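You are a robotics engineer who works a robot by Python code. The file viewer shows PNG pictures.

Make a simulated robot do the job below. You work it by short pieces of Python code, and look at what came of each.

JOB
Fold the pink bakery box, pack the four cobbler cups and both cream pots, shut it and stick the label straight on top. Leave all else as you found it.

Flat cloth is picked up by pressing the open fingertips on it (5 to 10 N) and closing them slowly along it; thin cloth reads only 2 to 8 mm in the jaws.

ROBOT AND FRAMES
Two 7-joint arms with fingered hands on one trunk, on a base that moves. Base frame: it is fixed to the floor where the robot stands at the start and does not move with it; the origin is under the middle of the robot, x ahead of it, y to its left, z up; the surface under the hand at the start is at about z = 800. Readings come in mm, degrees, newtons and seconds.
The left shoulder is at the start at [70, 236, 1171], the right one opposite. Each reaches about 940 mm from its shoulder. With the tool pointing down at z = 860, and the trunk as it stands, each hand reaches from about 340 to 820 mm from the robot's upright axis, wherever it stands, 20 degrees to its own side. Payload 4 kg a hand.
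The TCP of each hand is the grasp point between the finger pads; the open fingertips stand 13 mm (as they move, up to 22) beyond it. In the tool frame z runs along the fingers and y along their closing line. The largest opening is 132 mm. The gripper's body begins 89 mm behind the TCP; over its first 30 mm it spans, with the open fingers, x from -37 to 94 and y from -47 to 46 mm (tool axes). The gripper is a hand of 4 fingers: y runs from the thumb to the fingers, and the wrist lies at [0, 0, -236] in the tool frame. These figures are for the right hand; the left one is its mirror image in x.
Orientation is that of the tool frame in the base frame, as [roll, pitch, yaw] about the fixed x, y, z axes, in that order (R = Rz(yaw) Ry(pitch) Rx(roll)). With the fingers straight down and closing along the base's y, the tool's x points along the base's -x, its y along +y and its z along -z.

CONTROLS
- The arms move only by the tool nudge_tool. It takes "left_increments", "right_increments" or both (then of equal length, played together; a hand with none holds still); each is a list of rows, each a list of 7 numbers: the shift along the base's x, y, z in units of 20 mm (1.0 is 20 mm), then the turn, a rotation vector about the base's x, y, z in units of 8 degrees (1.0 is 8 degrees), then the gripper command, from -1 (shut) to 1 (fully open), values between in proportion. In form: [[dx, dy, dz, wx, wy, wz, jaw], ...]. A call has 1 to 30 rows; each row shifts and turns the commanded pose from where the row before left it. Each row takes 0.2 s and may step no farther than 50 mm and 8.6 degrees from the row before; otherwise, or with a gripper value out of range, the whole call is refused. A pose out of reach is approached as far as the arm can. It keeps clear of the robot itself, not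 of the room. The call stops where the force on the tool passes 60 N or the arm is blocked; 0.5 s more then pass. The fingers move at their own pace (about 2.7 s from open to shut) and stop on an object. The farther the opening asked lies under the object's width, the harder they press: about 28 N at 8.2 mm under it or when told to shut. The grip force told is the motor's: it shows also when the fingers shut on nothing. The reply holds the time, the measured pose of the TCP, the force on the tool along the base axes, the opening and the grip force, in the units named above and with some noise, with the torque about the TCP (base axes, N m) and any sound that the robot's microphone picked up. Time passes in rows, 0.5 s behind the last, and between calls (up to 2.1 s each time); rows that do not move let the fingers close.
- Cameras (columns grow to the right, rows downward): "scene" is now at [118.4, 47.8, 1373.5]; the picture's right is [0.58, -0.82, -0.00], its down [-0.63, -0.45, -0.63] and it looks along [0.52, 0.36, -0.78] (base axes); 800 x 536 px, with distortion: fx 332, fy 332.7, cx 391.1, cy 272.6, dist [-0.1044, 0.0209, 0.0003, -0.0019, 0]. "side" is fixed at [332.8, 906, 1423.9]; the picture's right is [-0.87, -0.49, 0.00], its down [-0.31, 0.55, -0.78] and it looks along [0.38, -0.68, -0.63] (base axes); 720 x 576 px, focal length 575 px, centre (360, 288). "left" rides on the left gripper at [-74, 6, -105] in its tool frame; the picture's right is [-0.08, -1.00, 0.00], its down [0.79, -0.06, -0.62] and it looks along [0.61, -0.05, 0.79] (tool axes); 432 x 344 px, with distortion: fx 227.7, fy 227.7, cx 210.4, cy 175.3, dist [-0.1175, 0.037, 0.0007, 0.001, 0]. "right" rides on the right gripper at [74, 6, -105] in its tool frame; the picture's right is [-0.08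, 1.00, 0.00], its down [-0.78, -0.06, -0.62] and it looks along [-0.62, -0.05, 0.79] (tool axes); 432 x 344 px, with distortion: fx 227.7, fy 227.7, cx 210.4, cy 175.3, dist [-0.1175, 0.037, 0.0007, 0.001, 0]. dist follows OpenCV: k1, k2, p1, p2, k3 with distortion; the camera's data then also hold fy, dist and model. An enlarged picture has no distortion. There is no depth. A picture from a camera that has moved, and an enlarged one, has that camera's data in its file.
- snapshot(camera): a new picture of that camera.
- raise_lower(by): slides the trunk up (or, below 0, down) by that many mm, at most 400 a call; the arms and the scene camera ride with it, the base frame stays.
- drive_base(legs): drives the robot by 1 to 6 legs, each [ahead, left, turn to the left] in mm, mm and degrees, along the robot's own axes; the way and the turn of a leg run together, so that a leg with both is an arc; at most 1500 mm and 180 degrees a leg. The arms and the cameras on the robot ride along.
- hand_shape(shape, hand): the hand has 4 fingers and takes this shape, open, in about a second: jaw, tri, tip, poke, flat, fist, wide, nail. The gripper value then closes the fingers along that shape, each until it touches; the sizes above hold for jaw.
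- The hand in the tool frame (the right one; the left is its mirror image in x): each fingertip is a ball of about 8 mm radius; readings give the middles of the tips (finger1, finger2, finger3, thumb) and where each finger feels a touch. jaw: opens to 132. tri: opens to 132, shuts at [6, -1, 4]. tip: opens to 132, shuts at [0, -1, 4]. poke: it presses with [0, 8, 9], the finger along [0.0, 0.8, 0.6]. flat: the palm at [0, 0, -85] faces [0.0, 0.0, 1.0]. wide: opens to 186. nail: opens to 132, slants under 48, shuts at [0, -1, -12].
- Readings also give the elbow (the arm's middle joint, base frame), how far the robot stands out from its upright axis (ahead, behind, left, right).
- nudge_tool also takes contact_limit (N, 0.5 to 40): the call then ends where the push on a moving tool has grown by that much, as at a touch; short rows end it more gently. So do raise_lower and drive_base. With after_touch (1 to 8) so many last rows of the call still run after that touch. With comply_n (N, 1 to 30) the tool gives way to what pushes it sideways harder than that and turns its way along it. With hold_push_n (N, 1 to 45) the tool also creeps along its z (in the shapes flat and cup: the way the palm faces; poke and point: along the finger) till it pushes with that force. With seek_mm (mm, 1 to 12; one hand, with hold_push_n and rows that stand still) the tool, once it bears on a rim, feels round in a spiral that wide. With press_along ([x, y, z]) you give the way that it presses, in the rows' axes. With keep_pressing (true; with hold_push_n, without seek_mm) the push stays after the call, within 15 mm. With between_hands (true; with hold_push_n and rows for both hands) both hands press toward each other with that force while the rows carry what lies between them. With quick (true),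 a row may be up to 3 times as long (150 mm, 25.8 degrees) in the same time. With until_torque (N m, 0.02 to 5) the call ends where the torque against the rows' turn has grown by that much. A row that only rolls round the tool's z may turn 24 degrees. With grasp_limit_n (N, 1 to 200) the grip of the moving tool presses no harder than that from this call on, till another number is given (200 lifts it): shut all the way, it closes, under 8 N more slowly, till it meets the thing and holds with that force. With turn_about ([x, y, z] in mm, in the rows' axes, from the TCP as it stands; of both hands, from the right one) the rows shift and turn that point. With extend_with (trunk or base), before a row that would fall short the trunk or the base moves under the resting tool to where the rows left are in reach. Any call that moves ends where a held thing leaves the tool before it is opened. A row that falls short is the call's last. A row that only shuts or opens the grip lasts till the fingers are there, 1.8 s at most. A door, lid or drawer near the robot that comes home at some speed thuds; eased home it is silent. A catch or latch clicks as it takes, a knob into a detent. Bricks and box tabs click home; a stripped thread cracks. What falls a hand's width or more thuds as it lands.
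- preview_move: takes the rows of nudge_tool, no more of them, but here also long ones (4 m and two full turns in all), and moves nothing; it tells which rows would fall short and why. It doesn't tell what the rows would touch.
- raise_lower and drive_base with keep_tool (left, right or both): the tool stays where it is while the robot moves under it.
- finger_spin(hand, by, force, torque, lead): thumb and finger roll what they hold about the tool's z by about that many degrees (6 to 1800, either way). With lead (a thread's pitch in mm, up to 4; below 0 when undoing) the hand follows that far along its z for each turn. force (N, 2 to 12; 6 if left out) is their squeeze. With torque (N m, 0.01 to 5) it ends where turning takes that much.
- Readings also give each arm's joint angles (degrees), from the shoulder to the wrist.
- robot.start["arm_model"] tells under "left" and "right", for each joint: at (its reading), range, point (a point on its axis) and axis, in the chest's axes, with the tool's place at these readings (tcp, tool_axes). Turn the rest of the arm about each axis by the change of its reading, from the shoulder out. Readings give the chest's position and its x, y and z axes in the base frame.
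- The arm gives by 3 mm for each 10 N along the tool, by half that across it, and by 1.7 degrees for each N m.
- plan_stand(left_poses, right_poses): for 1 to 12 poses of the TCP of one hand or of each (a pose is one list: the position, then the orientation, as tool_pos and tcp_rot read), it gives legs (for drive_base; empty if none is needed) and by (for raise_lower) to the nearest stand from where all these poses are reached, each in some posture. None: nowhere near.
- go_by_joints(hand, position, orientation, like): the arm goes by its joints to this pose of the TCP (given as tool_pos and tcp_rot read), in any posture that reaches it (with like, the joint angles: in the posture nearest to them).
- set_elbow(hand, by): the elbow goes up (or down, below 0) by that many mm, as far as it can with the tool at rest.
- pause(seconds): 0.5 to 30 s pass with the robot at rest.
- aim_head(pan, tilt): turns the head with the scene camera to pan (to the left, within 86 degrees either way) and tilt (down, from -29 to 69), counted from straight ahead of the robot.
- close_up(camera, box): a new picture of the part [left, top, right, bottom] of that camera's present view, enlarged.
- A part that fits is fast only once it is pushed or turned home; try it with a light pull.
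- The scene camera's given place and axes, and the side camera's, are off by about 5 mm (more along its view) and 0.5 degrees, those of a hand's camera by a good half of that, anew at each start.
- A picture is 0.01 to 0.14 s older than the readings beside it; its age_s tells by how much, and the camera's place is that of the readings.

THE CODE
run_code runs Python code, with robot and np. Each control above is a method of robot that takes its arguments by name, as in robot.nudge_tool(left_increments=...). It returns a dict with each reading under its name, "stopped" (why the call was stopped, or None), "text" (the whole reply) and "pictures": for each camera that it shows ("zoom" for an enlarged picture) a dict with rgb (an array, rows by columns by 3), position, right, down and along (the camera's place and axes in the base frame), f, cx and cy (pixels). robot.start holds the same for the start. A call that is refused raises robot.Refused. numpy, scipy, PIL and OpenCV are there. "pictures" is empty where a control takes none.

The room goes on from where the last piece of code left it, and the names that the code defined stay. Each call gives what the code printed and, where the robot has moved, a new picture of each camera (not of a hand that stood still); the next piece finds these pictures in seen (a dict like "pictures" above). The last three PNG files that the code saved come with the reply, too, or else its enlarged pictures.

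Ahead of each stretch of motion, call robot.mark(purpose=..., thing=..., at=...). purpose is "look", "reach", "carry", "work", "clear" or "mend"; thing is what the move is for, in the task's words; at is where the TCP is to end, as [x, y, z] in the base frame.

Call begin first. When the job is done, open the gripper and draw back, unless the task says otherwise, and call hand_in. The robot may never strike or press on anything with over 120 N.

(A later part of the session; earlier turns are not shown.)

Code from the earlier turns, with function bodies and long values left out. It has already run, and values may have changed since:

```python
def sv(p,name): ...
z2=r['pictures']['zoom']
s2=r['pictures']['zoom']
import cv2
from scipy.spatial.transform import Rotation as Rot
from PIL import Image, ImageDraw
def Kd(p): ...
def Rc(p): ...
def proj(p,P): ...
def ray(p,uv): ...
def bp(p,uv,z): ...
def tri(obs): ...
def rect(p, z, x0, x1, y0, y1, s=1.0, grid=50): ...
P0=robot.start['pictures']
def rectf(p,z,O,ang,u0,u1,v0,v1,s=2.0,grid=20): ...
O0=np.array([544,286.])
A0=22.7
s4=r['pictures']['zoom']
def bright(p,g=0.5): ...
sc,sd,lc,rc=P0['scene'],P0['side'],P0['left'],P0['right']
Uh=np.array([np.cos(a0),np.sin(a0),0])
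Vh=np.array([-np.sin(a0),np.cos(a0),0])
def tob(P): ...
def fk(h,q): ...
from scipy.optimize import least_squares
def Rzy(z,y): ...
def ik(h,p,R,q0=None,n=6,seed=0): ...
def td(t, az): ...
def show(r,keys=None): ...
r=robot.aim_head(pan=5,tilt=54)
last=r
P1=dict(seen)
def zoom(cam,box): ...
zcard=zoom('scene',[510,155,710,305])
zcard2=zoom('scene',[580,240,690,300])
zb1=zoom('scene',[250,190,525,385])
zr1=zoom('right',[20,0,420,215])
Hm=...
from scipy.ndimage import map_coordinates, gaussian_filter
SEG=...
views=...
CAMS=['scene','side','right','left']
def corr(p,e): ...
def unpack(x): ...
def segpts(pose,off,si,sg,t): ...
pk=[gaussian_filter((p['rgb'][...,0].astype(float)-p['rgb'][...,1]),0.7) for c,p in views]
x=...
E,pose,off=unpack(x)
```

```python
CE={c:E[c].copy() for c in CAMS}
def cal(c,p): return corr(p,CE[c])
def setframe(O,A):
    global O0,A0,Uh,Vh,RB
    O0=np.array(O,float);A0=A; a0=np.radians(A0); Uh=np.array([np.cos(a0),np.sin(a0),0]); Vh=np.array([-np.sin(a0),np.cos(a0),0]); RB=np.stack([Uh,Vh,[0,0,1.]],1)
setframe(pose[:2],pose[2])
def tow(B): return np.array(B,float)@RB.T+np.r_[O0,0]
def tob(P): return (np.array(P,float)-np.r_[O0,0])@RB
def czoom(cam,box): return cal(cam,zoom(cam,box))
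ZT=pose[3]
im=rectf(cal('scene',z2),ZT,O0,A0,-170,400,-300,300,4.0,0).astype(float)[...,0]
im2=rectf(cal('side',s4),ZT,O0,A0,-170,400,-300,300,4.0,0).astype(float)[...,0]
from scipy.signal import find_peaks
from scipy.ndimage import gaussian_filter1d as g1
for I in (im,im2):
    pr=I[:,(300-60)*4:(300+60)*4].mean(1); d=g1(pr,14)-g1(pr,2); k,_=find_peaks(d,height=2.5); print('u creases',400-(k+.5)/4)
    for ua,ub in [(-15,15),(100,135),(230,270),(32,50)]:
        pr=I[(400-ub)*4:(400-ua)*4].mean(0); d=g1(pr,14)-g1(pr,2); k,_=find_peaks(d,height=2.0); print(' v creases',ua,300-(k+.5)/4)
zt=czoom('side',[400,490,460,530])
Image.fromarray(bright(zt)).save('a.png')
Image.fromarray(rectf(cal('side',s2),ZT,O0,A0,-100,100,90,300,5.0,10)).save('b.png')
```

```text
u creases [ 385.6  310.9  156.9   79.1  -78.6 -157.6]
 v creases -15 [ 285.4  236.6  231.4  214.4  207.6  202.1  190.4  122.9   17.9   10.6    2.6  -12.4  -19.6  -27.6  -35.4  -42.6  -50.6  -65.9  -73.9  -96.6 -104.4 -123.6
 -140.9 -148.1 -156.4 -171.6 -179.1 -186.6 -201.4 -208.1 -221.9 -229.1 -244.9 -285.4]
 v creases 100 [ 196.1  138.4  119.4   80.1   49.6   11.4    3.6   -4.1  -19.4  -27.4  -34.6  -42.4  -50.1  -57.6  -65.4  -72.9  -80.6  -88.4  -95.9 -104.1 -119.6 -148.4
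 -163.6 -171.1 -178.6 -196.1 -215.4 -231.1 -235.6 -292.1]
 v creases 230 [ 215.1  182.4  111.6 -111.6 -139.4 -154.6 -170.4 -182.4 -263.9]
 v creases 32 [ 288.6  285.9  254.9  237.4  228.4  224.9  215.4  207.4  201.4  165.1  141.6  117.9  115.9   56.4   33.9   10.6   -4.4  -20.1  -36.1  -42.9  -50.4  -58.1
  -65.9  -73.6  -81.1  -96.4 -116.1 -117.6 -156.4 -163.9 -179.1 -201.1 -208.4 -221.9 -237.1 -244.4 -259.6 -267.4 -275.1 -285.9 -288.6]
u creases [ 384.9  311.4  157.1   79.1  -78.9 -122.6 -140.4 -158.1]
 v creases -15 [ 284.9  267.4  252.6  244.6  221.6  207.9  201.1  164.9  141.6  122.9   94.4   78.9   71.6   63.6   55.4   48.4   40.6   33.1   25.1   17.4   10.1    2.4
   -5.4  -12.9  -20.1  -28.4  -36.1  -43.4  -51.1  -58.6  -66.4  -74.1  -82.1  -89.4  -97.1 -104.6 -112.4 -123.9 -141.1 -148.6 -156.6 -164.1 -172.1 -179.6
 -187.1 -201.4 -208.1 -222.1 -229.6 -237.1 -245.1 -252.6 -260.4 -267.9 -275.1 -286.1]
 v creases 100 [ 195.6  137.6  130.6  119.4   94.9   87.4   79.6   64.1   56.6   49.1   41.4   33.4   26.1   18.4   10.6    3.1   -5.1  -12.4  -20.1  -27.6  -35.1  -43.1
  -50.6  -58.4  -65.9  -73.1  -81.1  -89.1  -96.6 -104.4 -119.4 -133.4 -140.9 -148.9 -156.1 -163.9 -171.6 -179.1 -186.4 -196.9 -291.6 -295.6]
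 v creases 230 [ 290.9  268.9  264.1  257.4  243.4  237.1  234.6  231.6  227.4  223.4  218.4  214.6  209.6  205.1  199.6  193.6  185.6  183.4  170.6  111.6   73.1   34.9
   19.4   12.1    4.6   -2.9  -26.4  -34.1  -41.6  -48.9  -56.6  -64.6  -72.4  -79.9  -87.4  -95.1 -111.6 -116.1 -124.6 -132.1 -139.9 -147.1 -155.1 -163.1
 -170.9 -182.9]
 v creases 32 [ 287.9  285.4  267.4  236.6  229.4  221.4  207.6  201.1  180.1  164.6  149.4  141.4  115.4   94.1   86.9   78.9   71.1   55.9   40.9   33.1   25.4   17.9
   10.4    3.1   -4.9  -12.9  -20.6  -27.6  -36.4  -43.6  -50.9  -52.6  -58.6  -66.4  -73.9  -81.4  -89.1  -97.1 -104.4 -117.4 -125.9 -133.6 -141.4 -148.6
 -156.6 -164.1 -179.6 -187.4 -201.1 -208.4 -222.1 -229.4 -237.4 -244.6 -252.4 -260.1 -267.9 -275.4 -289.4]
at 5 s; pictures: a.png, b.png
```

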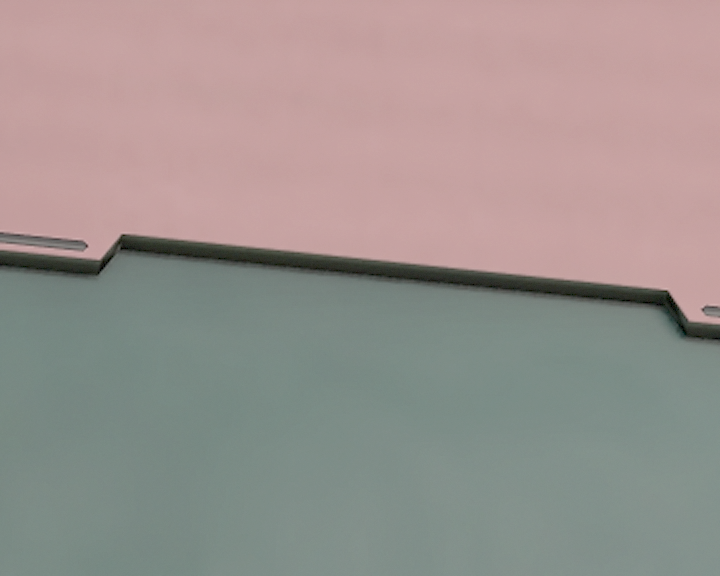

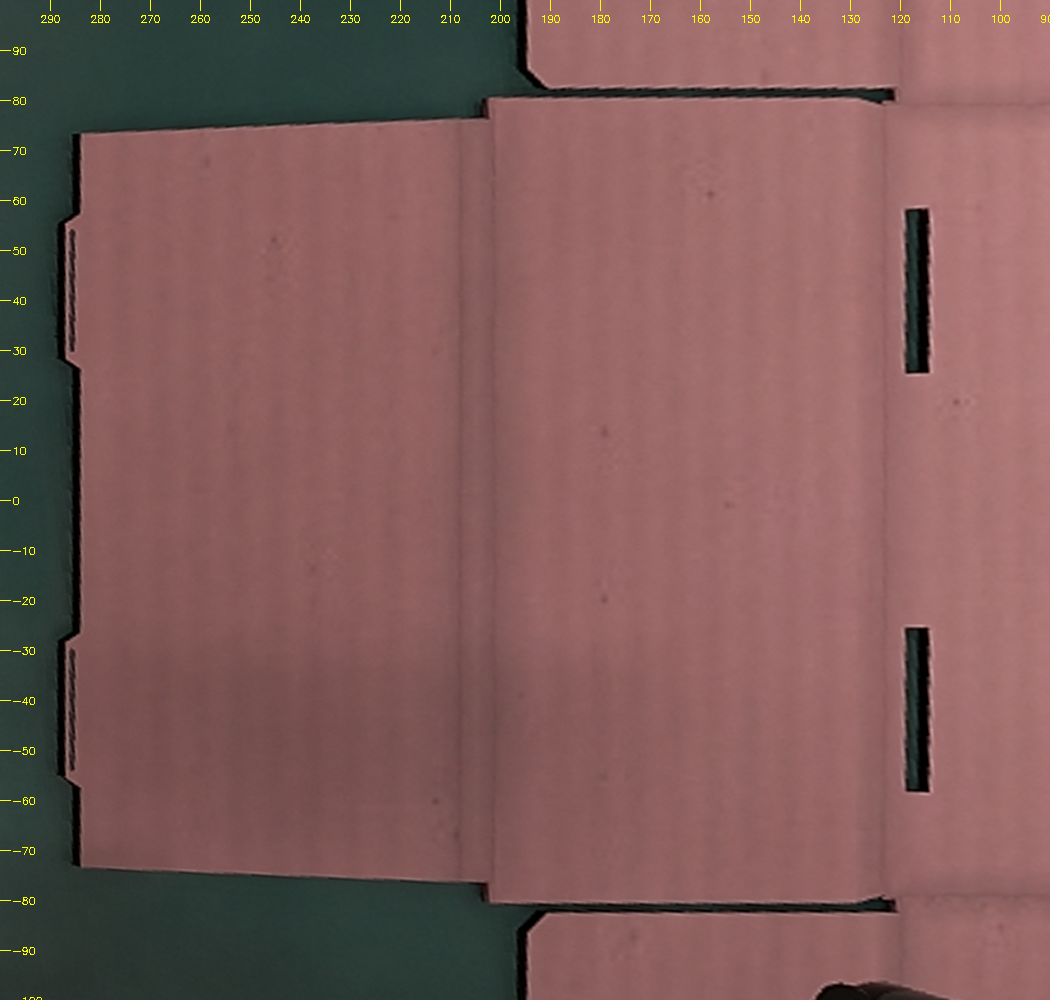

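```python
from scipy.spatial.transform import Slerp
ST={}
def upd(r):
    global last
    last=r
    for h in ('left','right'):
        if h+'_tool_pos' in r:
            ST[h]=dict(p=tob(r[h+'_tool_pos']),R=RB.T@Rot.from_euler('xyz',r[h+'_tcp_rot'],degrees=True).as_matrix(),F=np.array(r[h+'_wrist_force'])@RB,T=np.array(r[h+'_torque'])@RB,w=r[h+'_gripper_width'],tips=np.array(r[h+'_fingertips']),q=np.array(r[h+'_joint angles']),gf=r[h+'_gripper_force'])
    return r
W={'left':132.,'right':132.}   # commanded opening
WMAX={'left':132.,'right':132.}
def tipsb(h): s=ST[h]; return s['p']+s['tips']@s['R'].T
def show(r,hs=('left','right')):
    upd(r)
    for h in hs:
        s=ST[h]; print(f"{h}: p{s['p']} z{(s['R'][:,2]*100).round(0)} y{(s['R'][:,1]*100).round(0)} F{s['F']} T{(s['T']*1000).round(0)} w{s['w']} gf{s['gf']} q{s['q'].round(0)}")
        print('    tips',tipsb(h).round(1).tolist())
    known=('clock','left_tool','left_tcp','left_wrist_force:','left_torque','left_gripper','left_shape','left_fingertips','left_joint','left_elbow','right_tool','right_tcp','right_wrist_force:','right_torque','right_gripper','right_shape','right_fingertips','right_joint','right_elbow','trunk travel','robot x','stands out','chest','head pan')
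    ex=[l for l in r['text'].split('\n') if not l.startswith(known)]
    print('  t',r.get('clock'),'stopped:',r.get('stopped'),ex)
def dense(h,wps,step=30.,rot=7.,smooth=0,start=None):
    # wps: (pos,R or None,w or None[,step]); returns dense samples and their cost in rows
    p0,R0=(ST[h]['p'],ST[h]['R']) if start is None else start; w0=W[h]
    P=[np.array(p0,float)];Rs=[R0];Ws=[w0];C=[0.]
    for wp in wps:
        p=P[-1] if wp[0] is None else np.array(wp[0],float); R=Rs[-1] if wp[1] is None else wp[1]; w=Ws[-1] if wp[2] is None else wp[2]
        st=wp[3] if len(wp)>3 else step
        ang=np.degrees(np.linalg.norm(Rot.from_matrix(R@Rs[-1].T).as_rotvec()))
        c=max(np.linalg.norm(p-P[-1])/st,ang/rot,abs(w-Ws[-1])/10.,1e-3)
        P.append(p);Rs.append(R);Ws.append(w);C.append(C[-1]+c)
    return np.array(P),Rs,np.array(Ws),np.array(C)
def sample(D,n,ease=True,smooth=0):
    P,Rs,Ws,C=D
    wv=np.ones(n)
    if ease and n>=4: wv[0]=wv[-1]=.5
    s=np.r_[0,np.cumsum(wv)]/wv.sum()*C[-1]; s[-1]=C[-1]
    p=np.stack([np.interp(s,C,P[:,i]) for i in range(3)],1); w=np.interp(s,C,Ws)
    R=Slerp(C,Rot.from_matrix(np.array(Rs)))(np.clip(s,0,C[-1]))
    for _ in range(smooth): p[1:-1]=.25*p[:-2]+.5*p[1:-1]+.25*p[2:]
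    return p,R,w
def mkrows(h,p,R,w):
    rows=[]
    for i in range(1,len(p)):
        d=RB@(p[i]-p[i-1])/20; rv=RB@np.degrees((R[i]*R[i-1].inv()).as_rotvec())/8
        rows.append([*map(float,d),*map(float,rv),float(np.clip(2*w[i]/WMAX[h]-1,-1,1))])
    return rows
def plan(L=None,R=None,step=30.,rot=7.,ease=True,smooth=0,hold=0,starts={}):
    Ds={h:dense(h,w,step,rot,start=starts.get(h)) for h,w in (('left',L),('right',R)) if w is not None}
    c=max(D[3][-1] for D in Ds.values()); n=max(1,int(np.ceil(c-1e-6))); n+= 1 if (ease and n>=3) else 0
    out={};fin={}
    for h,D in Ds.items():
        p,Rr,w=sample(D,n,ease,smooth); rows=mkrows(h,p,Rr,w); rows+=[[0,0,0,0,0,0,rows[-1][6]]]*hold
        out[h+'_increments']=rows; fin[h]=w[-1]
    return out,fin
def go(L=None,R=None,step=30.,rot=7.,ease=True,smooth=0,hold=0,quiet=False,starts={},**kw):
    out,fin=plan(L,R,step,rot,ease,smooth,hold,starts); n=len(next(iter(out.values())))
    k=int(np.ceil(n/30)); m=int(np.ceil(n/k))
    for i in range(0,n,m):
        r=robot.nudge_tool(**{a:b[i:i+m] for a,b in out.items()},**kw); upd(r)
        if r['stopped']: break
    W.update(fin)
    if not quiet: show(r,list(fin))
    return r
def prev(L=None,R=None,**k):
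    out,fin=plan(L,R,**k); n=len(next(iter(out.values())))
    if n>30:
        k.update(step=45,rot=8.5*max(1,n/34)); out,fin=plan(L,R,**k)
    print(robot.preview_move(**out)['text'])
def mark(purpose,thing,at): robot.mark(purpose=purpose,thing=thing,at=[float(a) for a in tow(at)])
def eul(R): return [float(a) for a in Rot.from_matrix(RB@R).as_euler('xyz',degrees=True)]
def chestfr():
    return np.array(last['chest position']),np.array(last['chest axes']).T
def ikb(h,p,R,q0=None,n=4):
    c,A=chestfr(); return ik(h,A.T@(tow(p)-c),A.T@RB@R,q0,n)
upd(last); show(last)
Rdown=Rzy([0,0,-1],[0,1,0])
prev(R=[([15,-95,860],Rdown,132)])
Rf=Rzy(td(25,0),[1,0,0])
for p in ([-140,55,880],[-140,55,825],[-30,55,870]): print(ikb('left',p,Rf))
```

```text
left: p[-145.9  374.5 1068.7] z[  -0.   -0. -100.] y[  0. 100.  -0.] F[-0.1  0.   0.2] T[ 20. -30. -20.] w131.6 gf0.1 q[   1.  128.   -5.  130.  -62.   26. -136.]
    tips [[-123.3, 448.3, 1063.3], [-145.5, 448.4, 1064.1], [-168.7, 448.2, 1064.2], [-146.6, 299.0, 1064.5]]
right: p[  49.2  -25.3 1103.8] z[  -0.    0. -100.] y[  0. 100.  -0.] F[-0.   0.8  0.7] T[  0.   0. -10.] w132.0 gf0.1 q[ 117.    0. -106.   73.  -84.   30.   70.]
    tips [[26.5, 48.6, 1098.3], [49.4, 48.6, 1098.6], [72.3, 49.1, 1099.9], [50.0, -100.7, 1100.6]]
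  t 5.2 stopped: None []
every row is in reach
right fingertips at the last pose, as now bent (base frame): [[549.0, 265.0, 856.0], [570.0, 274.0, 856.0], [591.0, 283.0, 856.0], [628.0, 136.0, 857.0]]
(np.float64(0.00402834973481089), array([   3.1,   32.2,  -49.9,  140.8,    8.3, -102.7,   49.1]))
(np.float64(0.002747853135661961), array([  6.3,  37.6, -59.7, 134.3,  15.2, -93.1,  51.4]))
(np.float64(0.002385356110255481), array([  8.3,  19.5, -39.8, 124.4,  20.6, -99.8,  23.3]))
at 5 s; pictures: scene, side
```

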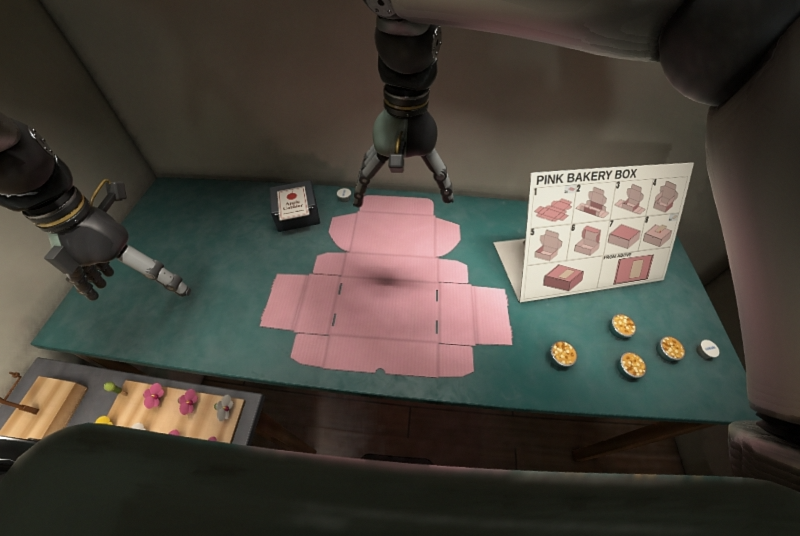

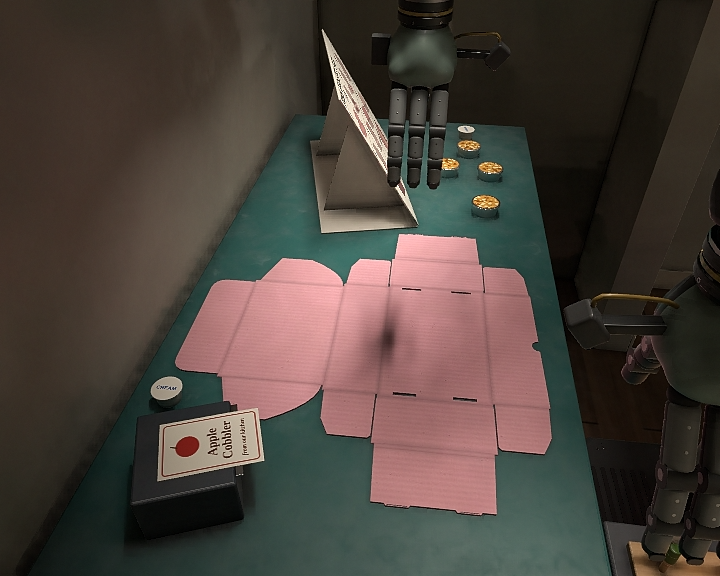

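```python
mark('reach','pink bakery box: hold its base down',[25,-95,814])
go(R=[([25,-95,824],Rdown,132)],step=40)
r=robot.nudge_tool(right_increments=[[0,0,-.2,0,0,0,1]]*5,contact_limit=4); show(r,['right'])
r=robot.nudge_tool(right_increments=[[0,0,0,0,0,0,1]]*4,hold_push_n=16,keep_pressing=True); show(r,['right'])
mark('reach','front wall of the box',[-140,55,880])
r=robot.hand_shape(shape='nail',hand='left'); show(r,['left'])
r=robot.go_by_joints(hand='left',position=tow([-145,60,895]).tolist(),orientation=eul(Rf),like=[3,32,-50,140,8,-102,49]); show(r)
```

```text
right: p[ 24.3 -96.5 824.9] z[  -0.    0. -100.] y[  0. 100.  -0.] F[ 0.4 -0.2 -1.3] T[ 4.  9. 40.] w132.0 gf0.1 q[  94.    9. -121.   84.  -60.    7.   76.]
    tips [[1.6, -22.7, 819.4], [24.5, -22.6, 819.7], [47.4, -22.2, 821.0], [25.1, -171.9, 821.7]]
  t 8.0 stopped: None ["right joints allow a turn about the tool's z of: [110.0, -260.0]"]
right: p[ 24.8 -96.7 815.7] z[  -0.    0. -100.] y[  0. 100.   0.] F[ 1.4 -0.8  0.9] T[ 71.  13. -30.] w132.0 gf0.0 q[  93.    9. -122.   84.  -59.    6.   75.]
    tips [[2.2, -22.8, 810.2], [25.1, -22.8, 810.5], [48.0, -22.4, 811.8], [24.7, -173.0, 811.5]]
  t 9.4 stopped: stopped in row 4 (right hand): the force on the tool changed by as much as was asked; the commanded pose now lies on the row's line, as far along as the tool got ['right_touch: [[22.5, 74.5, 13.7], [0.2, 74.5, 12.8], [-23.0, 74.4, 12.9], -]', "right joints allow a turn about the tool's z of: [110.0, -260.0]", "stopped in row 4 (right hand): the force on the tool changed by as much as was asked; the commanded pose now lies on the row's line, as far along as the tool got"]
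right: p[ 25.2 -96.  814.4] z[   0.    1. -100.] y[  0. 100.   1.] F[-0.3 -2.4 16.7] T[227.  23.  20.] w132.0 gf0.0 q[  92.    9. -122.   83.  -59.    6.   75.]
    tips [[2.4, -22.2, 809.3], [25.3, -22.1, 809.6], [48.2, -21.6, 810.9], [25.1, -173.0, 811.4]]
  t 10.4 stopped: None ['left_mean force: [0.13, -0.17, 0.05]', 'right_mean force: [-0.3, -1.79, 11.07]', 'right_still pressing with: 16', 'right_touch: [[22.8, 74.5, 11.0], [0.4, 73.7, 10.7], [-22.8, 74.4, 11.2], [0.2, -77.9, 9.3]]', "right joints allow a turn about the tool's z of: [110.0, -260.0]"]
left: p[-146.5  374.  1068.7] z[  -0.   -0. -100.] y[  0. 100.  -0.] F[ 0.1 -0.7  0.3] T[39. 16. 10.] w131.7 gf0.0 q[   1.  128.   -5.  130.  -62.   26. -136.]
    tips [[-123.1, 474.7, 1079.2], [-146.1, 447.9, 1064.1], [-169.1, 475.3, 1080.3], [-147.3, 298.5, 1064.5]]
  t 11.3 stopped: None ['right_still pressing with: 16', 'right_touch: [[23.0, 73.7, 10.1], [-0.2, 74.4, 11.6], [-23.8, 74.4, 10.7], [-0.1, -75.6, 9.3]]']
left: p[-144.9   60.4  894.6] z[ 42.  -0. -91.] y[91. -0. 42.] F[ 0.2 -0.5  0.1] T[ 46. -19. -20.] w131.7 gf0.0 q[   2.   32.  -48.  144.    8. -105.   48.]
    tips [[-56.9, 36.1, 948.3], [-75.9, 59.9, 921.5], [-56.5, 82.9, 948.7], [-211.6, 61.1, 859.0]]
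right: p[ 25.4 -96.1 814.7] z[   0.    1. -100.] y[  0. 100.   1.] F[-0.8 -1.4 15.5] T[154. -22.  20.] w131.8 gf0.1 q[  92.    9. -122.   83.  -59.    6.   75.]
    tips [[2.5, -22.3, 809.6], [25.4, -22.2, 809.9], [48.3, -21.7, 811.2], [25.5, -172.0, 810.1]]
  t 15.7 stopped: None ['right_still pressing with: 16', 'right_touch: [[22.9, 73.7, 10.9], [0.7, 74.0, 12.7], [-22.3, 74.3, 11.9], [-0.7, -75.4, 11.2]]']
at 16 s; pictures: scene, right, left, side
```

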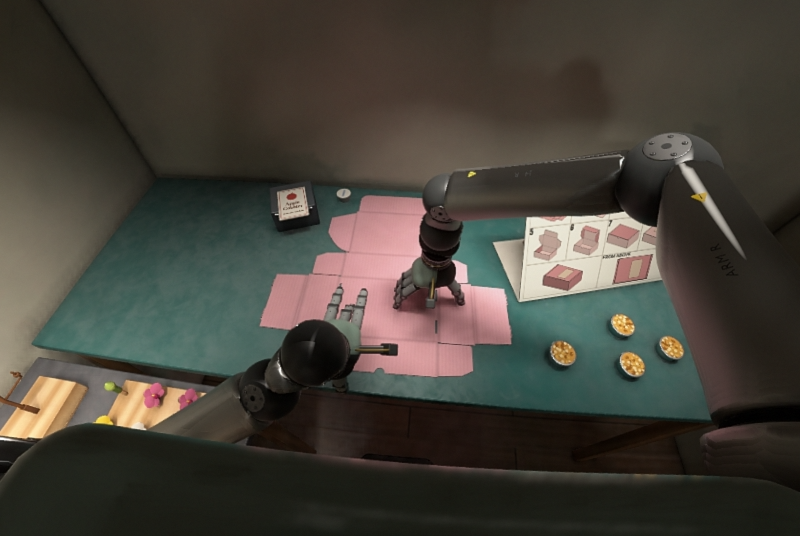

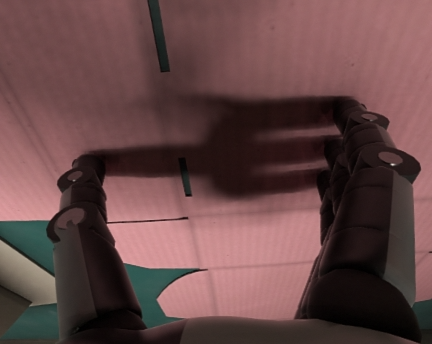

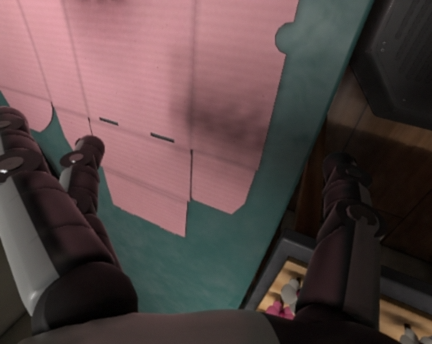

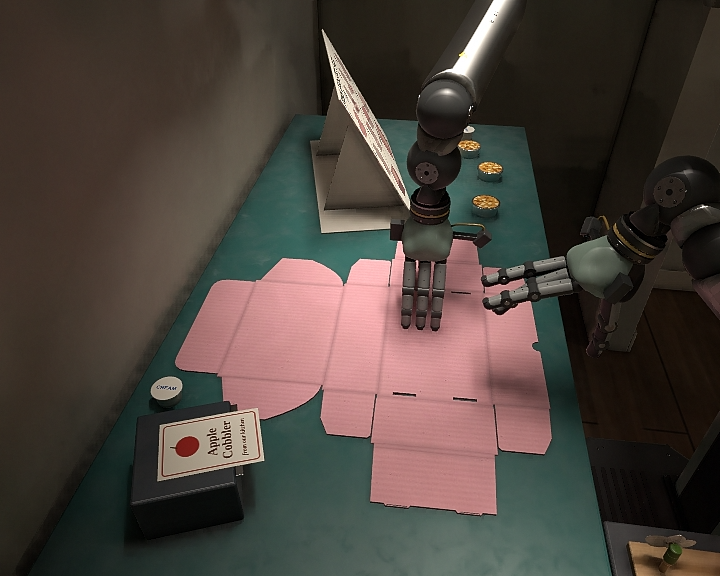

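```python
mark('reach','front wall of the box',[-140,60,850])
go(L=[([-140,60,850],Rf,44)])
print(ST['left']['tips'])
def zoomat(cam,B,half,ref=None):
    p=cal(cam,robot.snapshot(camera=cam)['pictures'][cam]); uv=proj(p,tow(B))[0]; H,Wd=p['rgb'].shape[:2]
    hx=half; hy=half*H/Wd; x0=np.clip(uv[0]-hx,0,Wd-2*hx); y0=np.clip(uv[1]-hy,0,H-2*hy)
    return czoom(cam,[x0,y0,x0+2*hx,y0+2*hy])
za=zoomat('side',ST['left']['p']+[-10,0,20],70); zb=zoomat('left',tipsb('left')[3],60)
Image.fromarray(bright(za)).save('a.png'); Image.fromarray(bright(zb)).resize((864,688),Image.BICUBIC).save('b.png')
```

```text
left: p[-140.    58.7  850.6] z[ 43.   1. -90.] y[90.  0. 43.] F[0.4 0.3 0.6] T[  5. -13.  20.] w41.5 gf0.0 q[  2.  35. -51. 138.   6. -97.  53.]
    tips [[-53.2, 36.1, 903.0], [-119.0, 59.3, 872.7], [-53.4, 82.1, 903.6], [-173.8, 58.7, 847.2]]
  t 18.9 stopped: None ['right_still pressing with: 16', 'right_touch: [[23.4, 73.9, 11.0], [-0.1, 74.6, 10.3], [-22.8, 73.8, 10.3], [-0.3, -75.6, 11.0]]', "left joints allow a turn about the tool's z of: [230.0, -130.0]"]
[[-22.8 100.9 -10.4]
 [  0.5  28.5 -11. ]
 [ 23.2 101.  -10.8]
 [  0.1 -32.  -11.4]]
at 19 s; pictures: scene, left, side, a.png, b.png
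```

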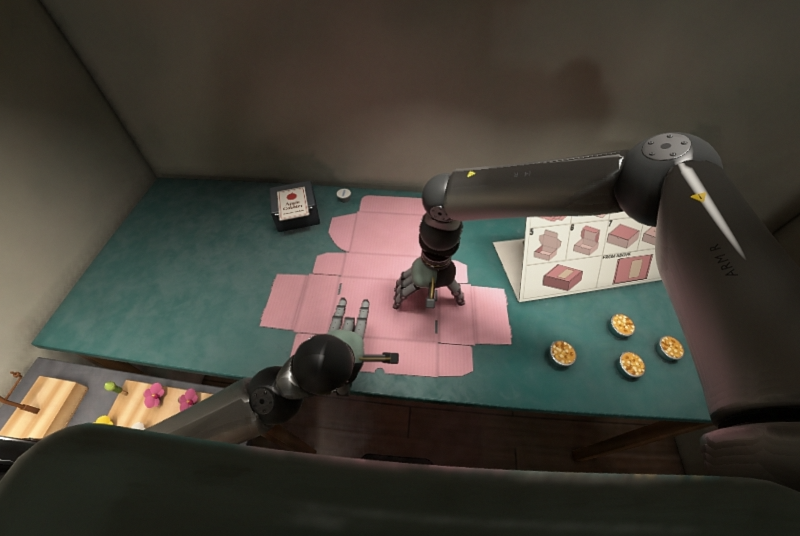

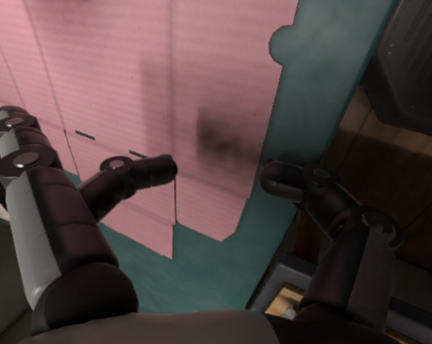

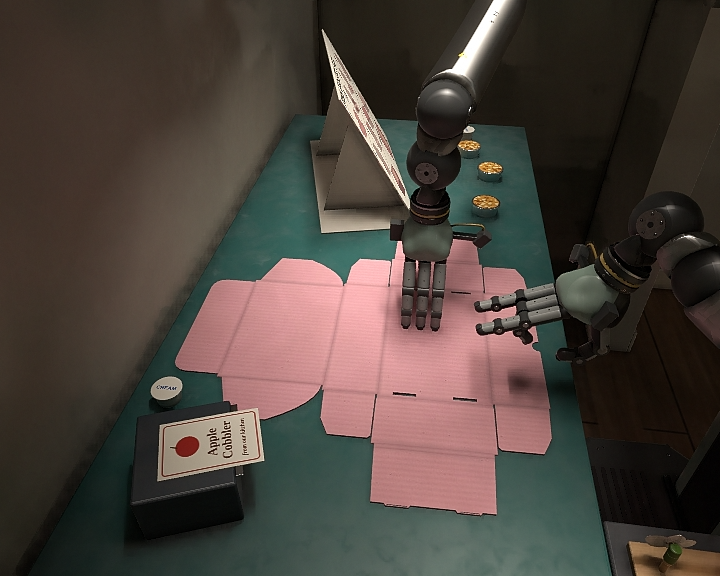

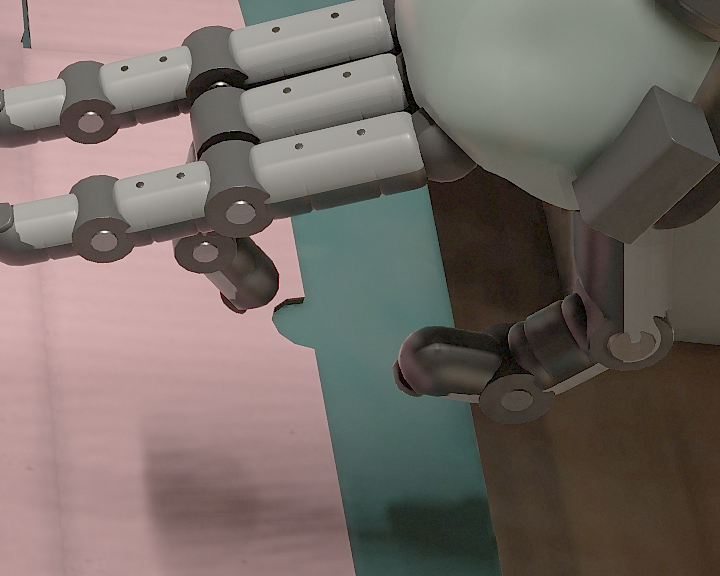

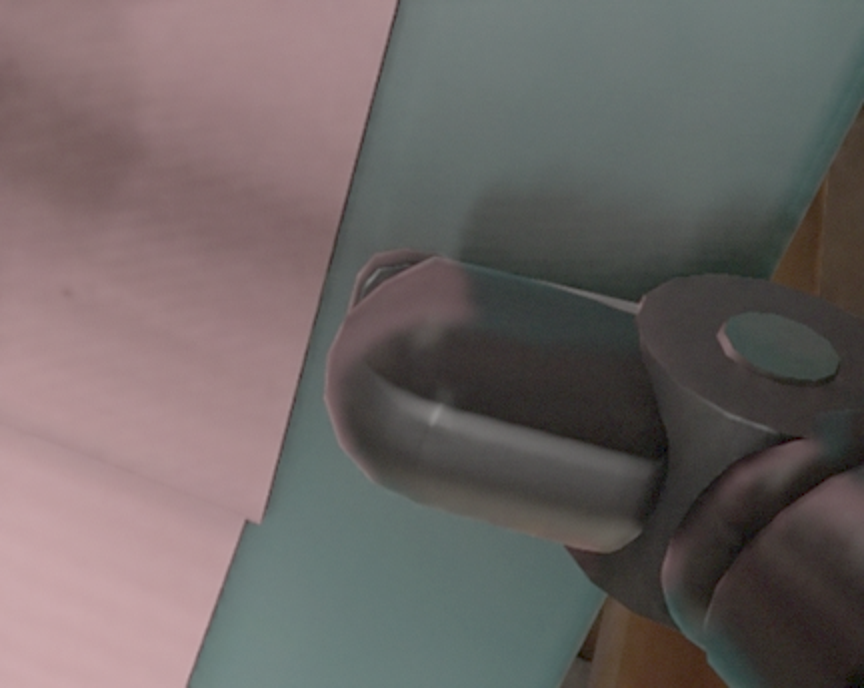

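```python
def bpv(p,uv,v,ax=1):
    d=ray(p,uv)[0]@RB; o=tob(p['position']); return o+d*(v-o[ax])/d[ax]
def totool(h,B): return (np.array(B)-ST[h]['p'])@ST[h]['R']
vt=tipsb('left')[3][1]
for n,uv,dv in [('thumb DIP',(516,399),9.5),('thumb PIP',(632,345),10.5),('f2 DIP',(205,252),10),('f1 PIP',(240,212),33.5),('f1 DIP',(104,241),33),('nail tip',(395,368),3),('nail back',(415,394),4)]:
    B=bpv(za,uv,vt+dv); print(n,B,totool('left',B))
zc=zoomat('side',tipsb('left')[3]+[-8,0,0],28); zd=zoomat('side',tipsb('left')[1],28); ze=zoomat('scene',tipsb('left')[3],40)
def mk(p,pts,g=.5):
    im=np.ascontiguousarray(bright(p,g))
    for q in proj(p,tow(pts)): cv2.circle(im,(int(q[0]),int(q[1])),2,(0,255,0),-1)
    return im
Image.fromarray(mk(zc,tipsb('left'))).save('a.png'); Image.fromarray(mk(zd,tipsb('left'))).save('b.png')
for t in (0,5,10):
    print(t,ikb('left',[-130,60,805],Rzy(td(t,0),[1,0,0]),q0=ST['left']['q'],n=1))
```

```text
thumb DIP [-194.8   68.2  844.3] [  9.7 -52.2 -17.7]
thumb PIP [-218.6   69.2  868.5] [ 10.9 -63.3 -49.7]
f2 DIP [-105.1   68.7  889.4] [  9.9  48.1 -20.1]
f1 PIP [-105.2   92.2  925.2] [ 33.6  63.5 -52.4]
f1 DIP [-74.1  91.7 911.6] [ 32.9  85.7 -26.8]
nail tip [-163.7   61.7  845.9] [  3.1 -23.4  -5.9]
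nail back [-170.6   62.7  837.7] [  4.1 -33.2  -1.4]
0 (np.float64(0.004096399307897343), array([  -1.5,   10. ,  -30.9,  120.1,   19.1, -114.8,   14.2]))
5 (np.float64(0.014967385723819912), array([  -2. ,   14.7,  -35.5,  122.9,   23.2, -110.1,   15.6]))
10 (np.float64(0.003856255705170899), array([  -3. ,   18.6,  -38.8,  125.5,   23.5, -104.9,   19.4]))
at 19 s; pictures: a.png, b.png
```

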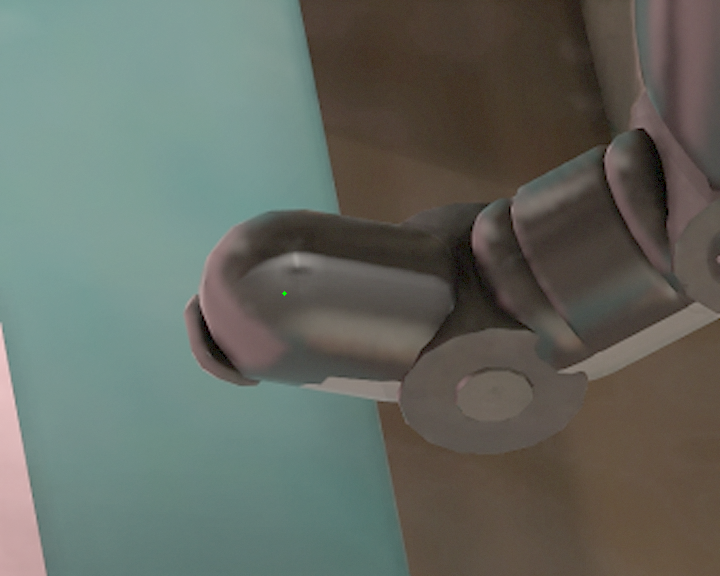

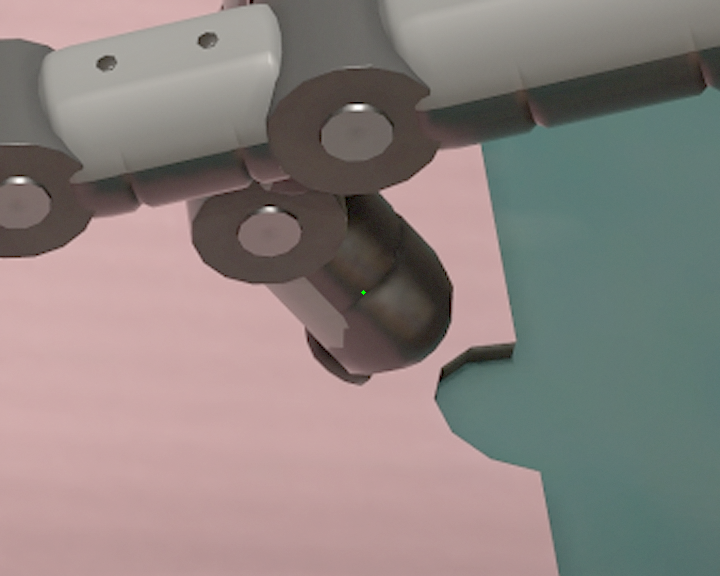

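```python
Rf3=Rzy(td(4,0),[1,0,0])
prev(L=[([-143,60,812],Rf3,44)])
```

```text
every row is in reach
left fingertips at the last pose, as now bent (base frame): [[494.0, 308.0, 829.0], [419.0, 301.0, 825.0], [476.0, 350.0, 829.0], [363.0, 277.0, 821.0]]
at 19 s; pictures: scene, side
```

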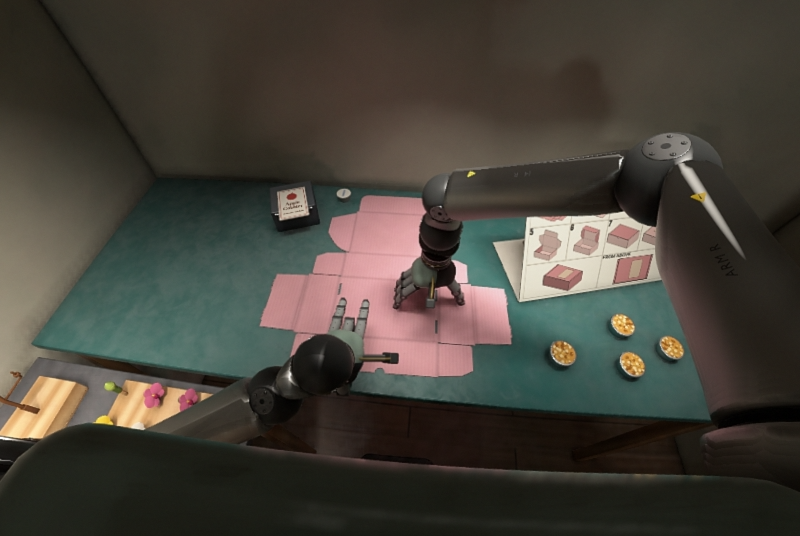

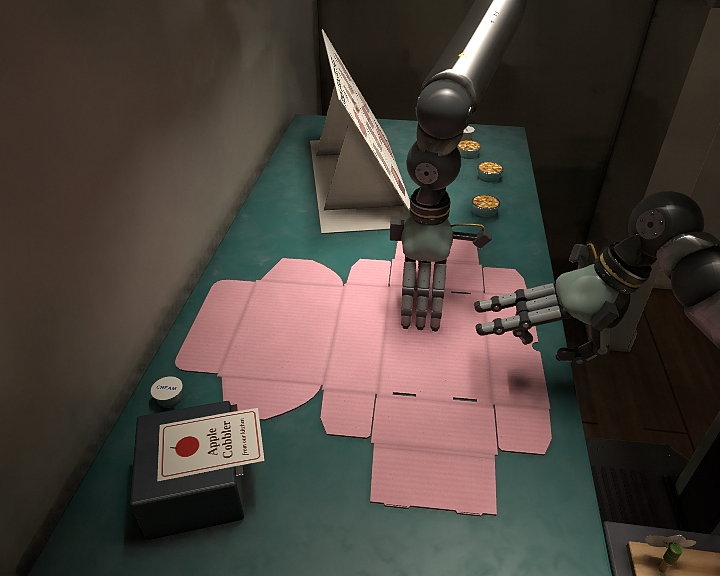

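```python
def jawv(h): return float(np.clip(2*W[h]/WMAX[h]-1,-1,1))
def stepb(h,d,n,quiet=False,**kw):
    d=RB@np.array(d,float)/20/n
    r=robot.nudge_tool(**{h+'_increments':[[*map(float,d),0,0,0,jawv(h)]]*n},**kw); upd(r)
    if not quiet: show(r,[h])
    return r
mark('reach','front wall of the box',[-143,60,801])
go(L=[([-143,60,810],Rf3,44)],step=20)
stepb('left',[0,0,-14],7,contact_limit=2.5)
za=zoomat('left',tipsb('left')[3]+[8,0,-8],50); zb=zoomat('side',tipsb('left')[3]+[15,0,0],45)
Image.fromarray(bright(za)).resize((864,688),Image.BICUBIC).save('a.png'); Image.fromarray(bright(zb)).save('b.png')
```

```text
left: p[-142.2   62.9  809.3] z[   7.   -1. -100.] y[100.   0.   7.] F[-0.5  0.  -0.6] T[ 6. 41. 10.] w42.1 gf0.1 q[  -5.   13.  -32.  126.   18. -112.   18.]
    tips [[-41.9, 39.9, 825.7], [-112.9, 62.6, 822.1], [-42.0, 85.9, 825.8], [-174.8, 62.9, 820.3]]
  t 20.4 stopped: None ['right_still pressing with: 16', 'right_touch: [[23.3, 74.6, 12.5], [0.0, 74.1, 12.1], [-23.1, 73.5, 11.6], [0.1, -76.2, 10.5]]', "left joints allow a turn about the tool's z of: [200.0, -160.0]"]
left: p[-142.3   60.7  799.1] z[   7.   -1. -100.] y[100.   0.   7.] F[ 0.  -0.4  1.3] T[27. 64.  0.] w42.7 gf0.0 q[  -6.   13.  -32.  124.   18. -110.   18.]
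    tips [[-41.9, 37.8, 815.5], [-113.0, 60.4, 811.9], [-42.2, 83.8, 815.7], [-174.9, 60.6, 810.1]]
  t 22.5 stopped: stopped in row 7 (left hand): the force on the tool changed by as much as was asked; the commanded pose now lies on the row's line, as far along as the tool got ['left_touch: [-, -, -, [0.2, -32.0, -3.1]]', 'right_still pressing with: 16', 'right_touch: [[23.0, 74.1, 10.2], [0.0, 74.3, 10.7], [-22.9, 73.2, 12.0], [0.5, -76.4, 10.9]]', "left joints allow a turn about the tool's z of: [200.0, -170.0]", "stopped in row 7 (left hand): the force on the tool changed by as much as was asked; the commanded pose now lies on the row's line, as far along as the tool got"]
at 22 s; pictures: scene, left, side, a.png, b.png
```

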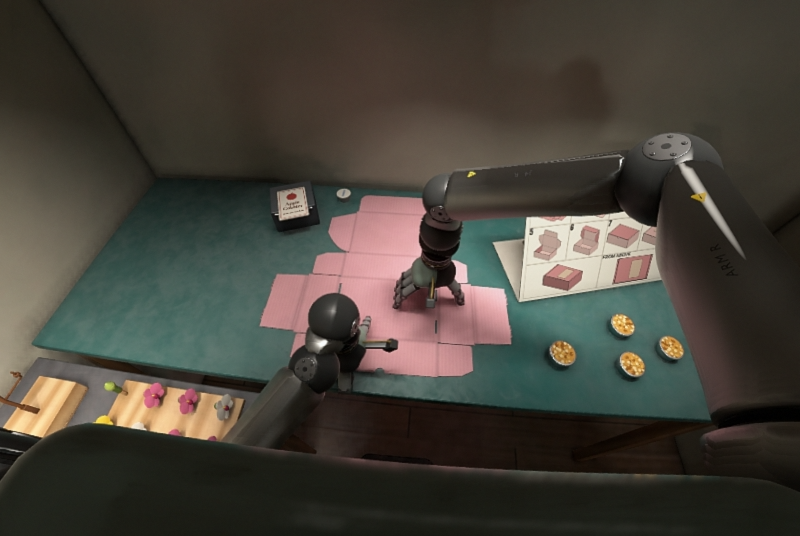

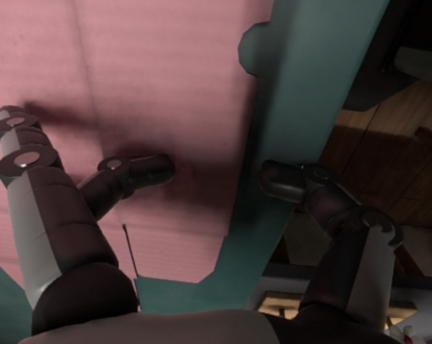

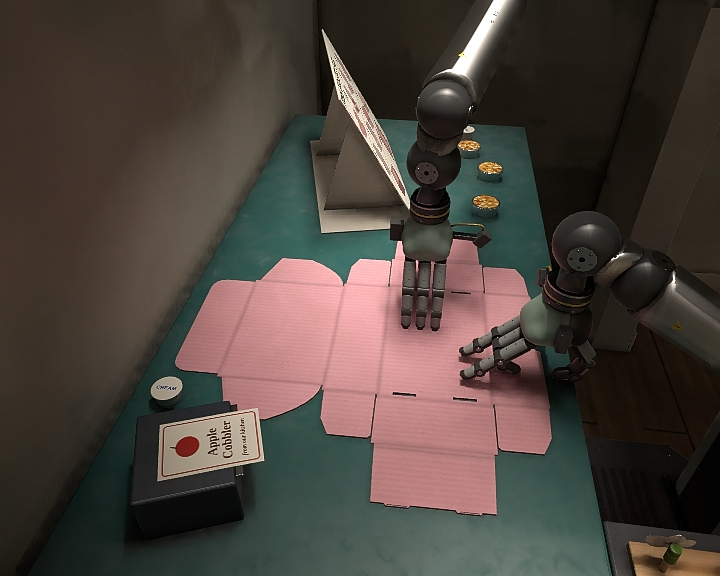

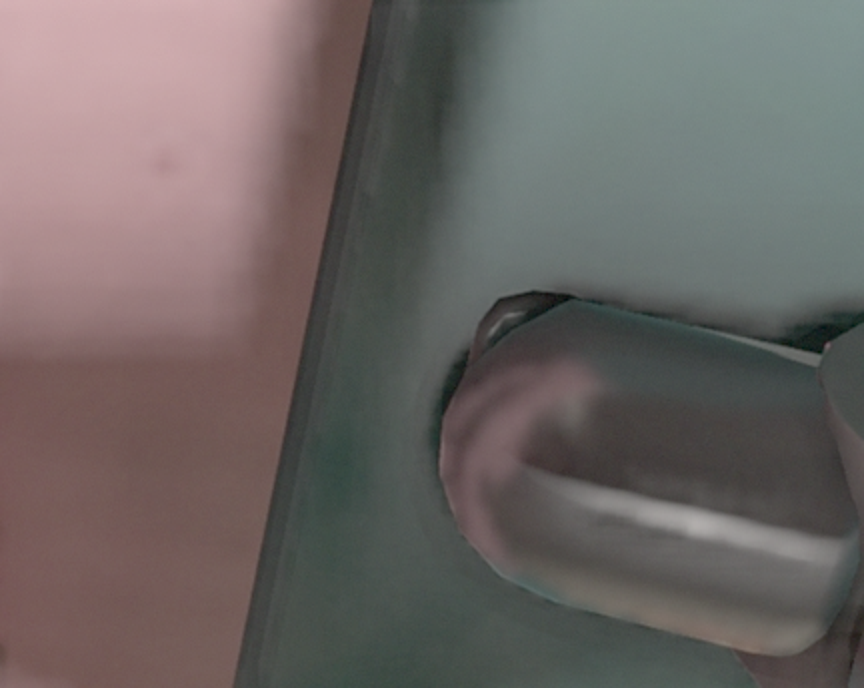

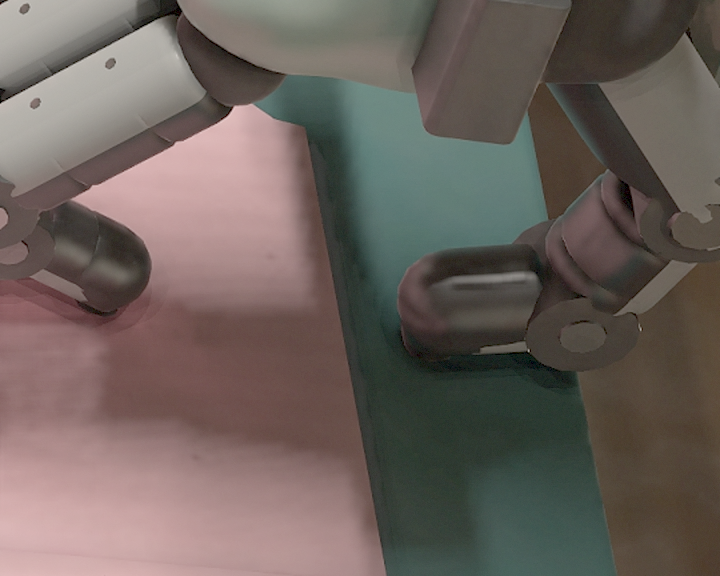

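```python
mark('work','front wall of the box: get the nail under its edge',[-124,60,799])
stepb('left',[18,0,-0.6],9,contact_limit=5)
za=zoomat('left',tipsb('left')[3]+[8,0,-8],50); zb=zoomat('side',tipsb('left')[3]+[15,0,0],45)
Image.fromarray(bright(za)).resize((864,688),Image.BICUBIC).save('a.png'); Image.fromarray(bright(zb)).save('b.png')
```

```text
left: p[-132.4   60.2  799.9] z[   7.   -1. -100.] y[100.   0.   7.] F[-2.2  0.3  2.8] T[18. 68. 10.] w42.9 gf0.0 q[  -4.   12.  -31.  122.   18. -110.   16.]
    tips [[-32.1, 37.2, 816.3], [-103.1, 59.9, 812.7], [-32.2, 83.2, 816.5], [-165.0, 60.3, 808.9]]
  t 24.9 stopped: stopped in row 9 (left hand): the force on the tool changed by as much as was asked; the commanded pose now lies on the row's line, as far along as the tool got ['left_touch: [-, -, -, [0.3, -30.3, -4.6]]', 'right_still pressing with: 16', 'right_touch: [[23.1, 73.6, 11.2], [-0.4, 73.9, 10.8], [-22.8, 73.5, 12.4], [0.5, -76.0, 10.4]]', "left joints allow a turn about the tool's z of: [190.0, -170.0]", "stopped in row 9 (left hand): the force on the tool changed by as much as was asked; the commanded pose now lies on the row's line, as far along as the tool got"]
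at 25 s; pictures: scene, left, side, a.png, b.png
```

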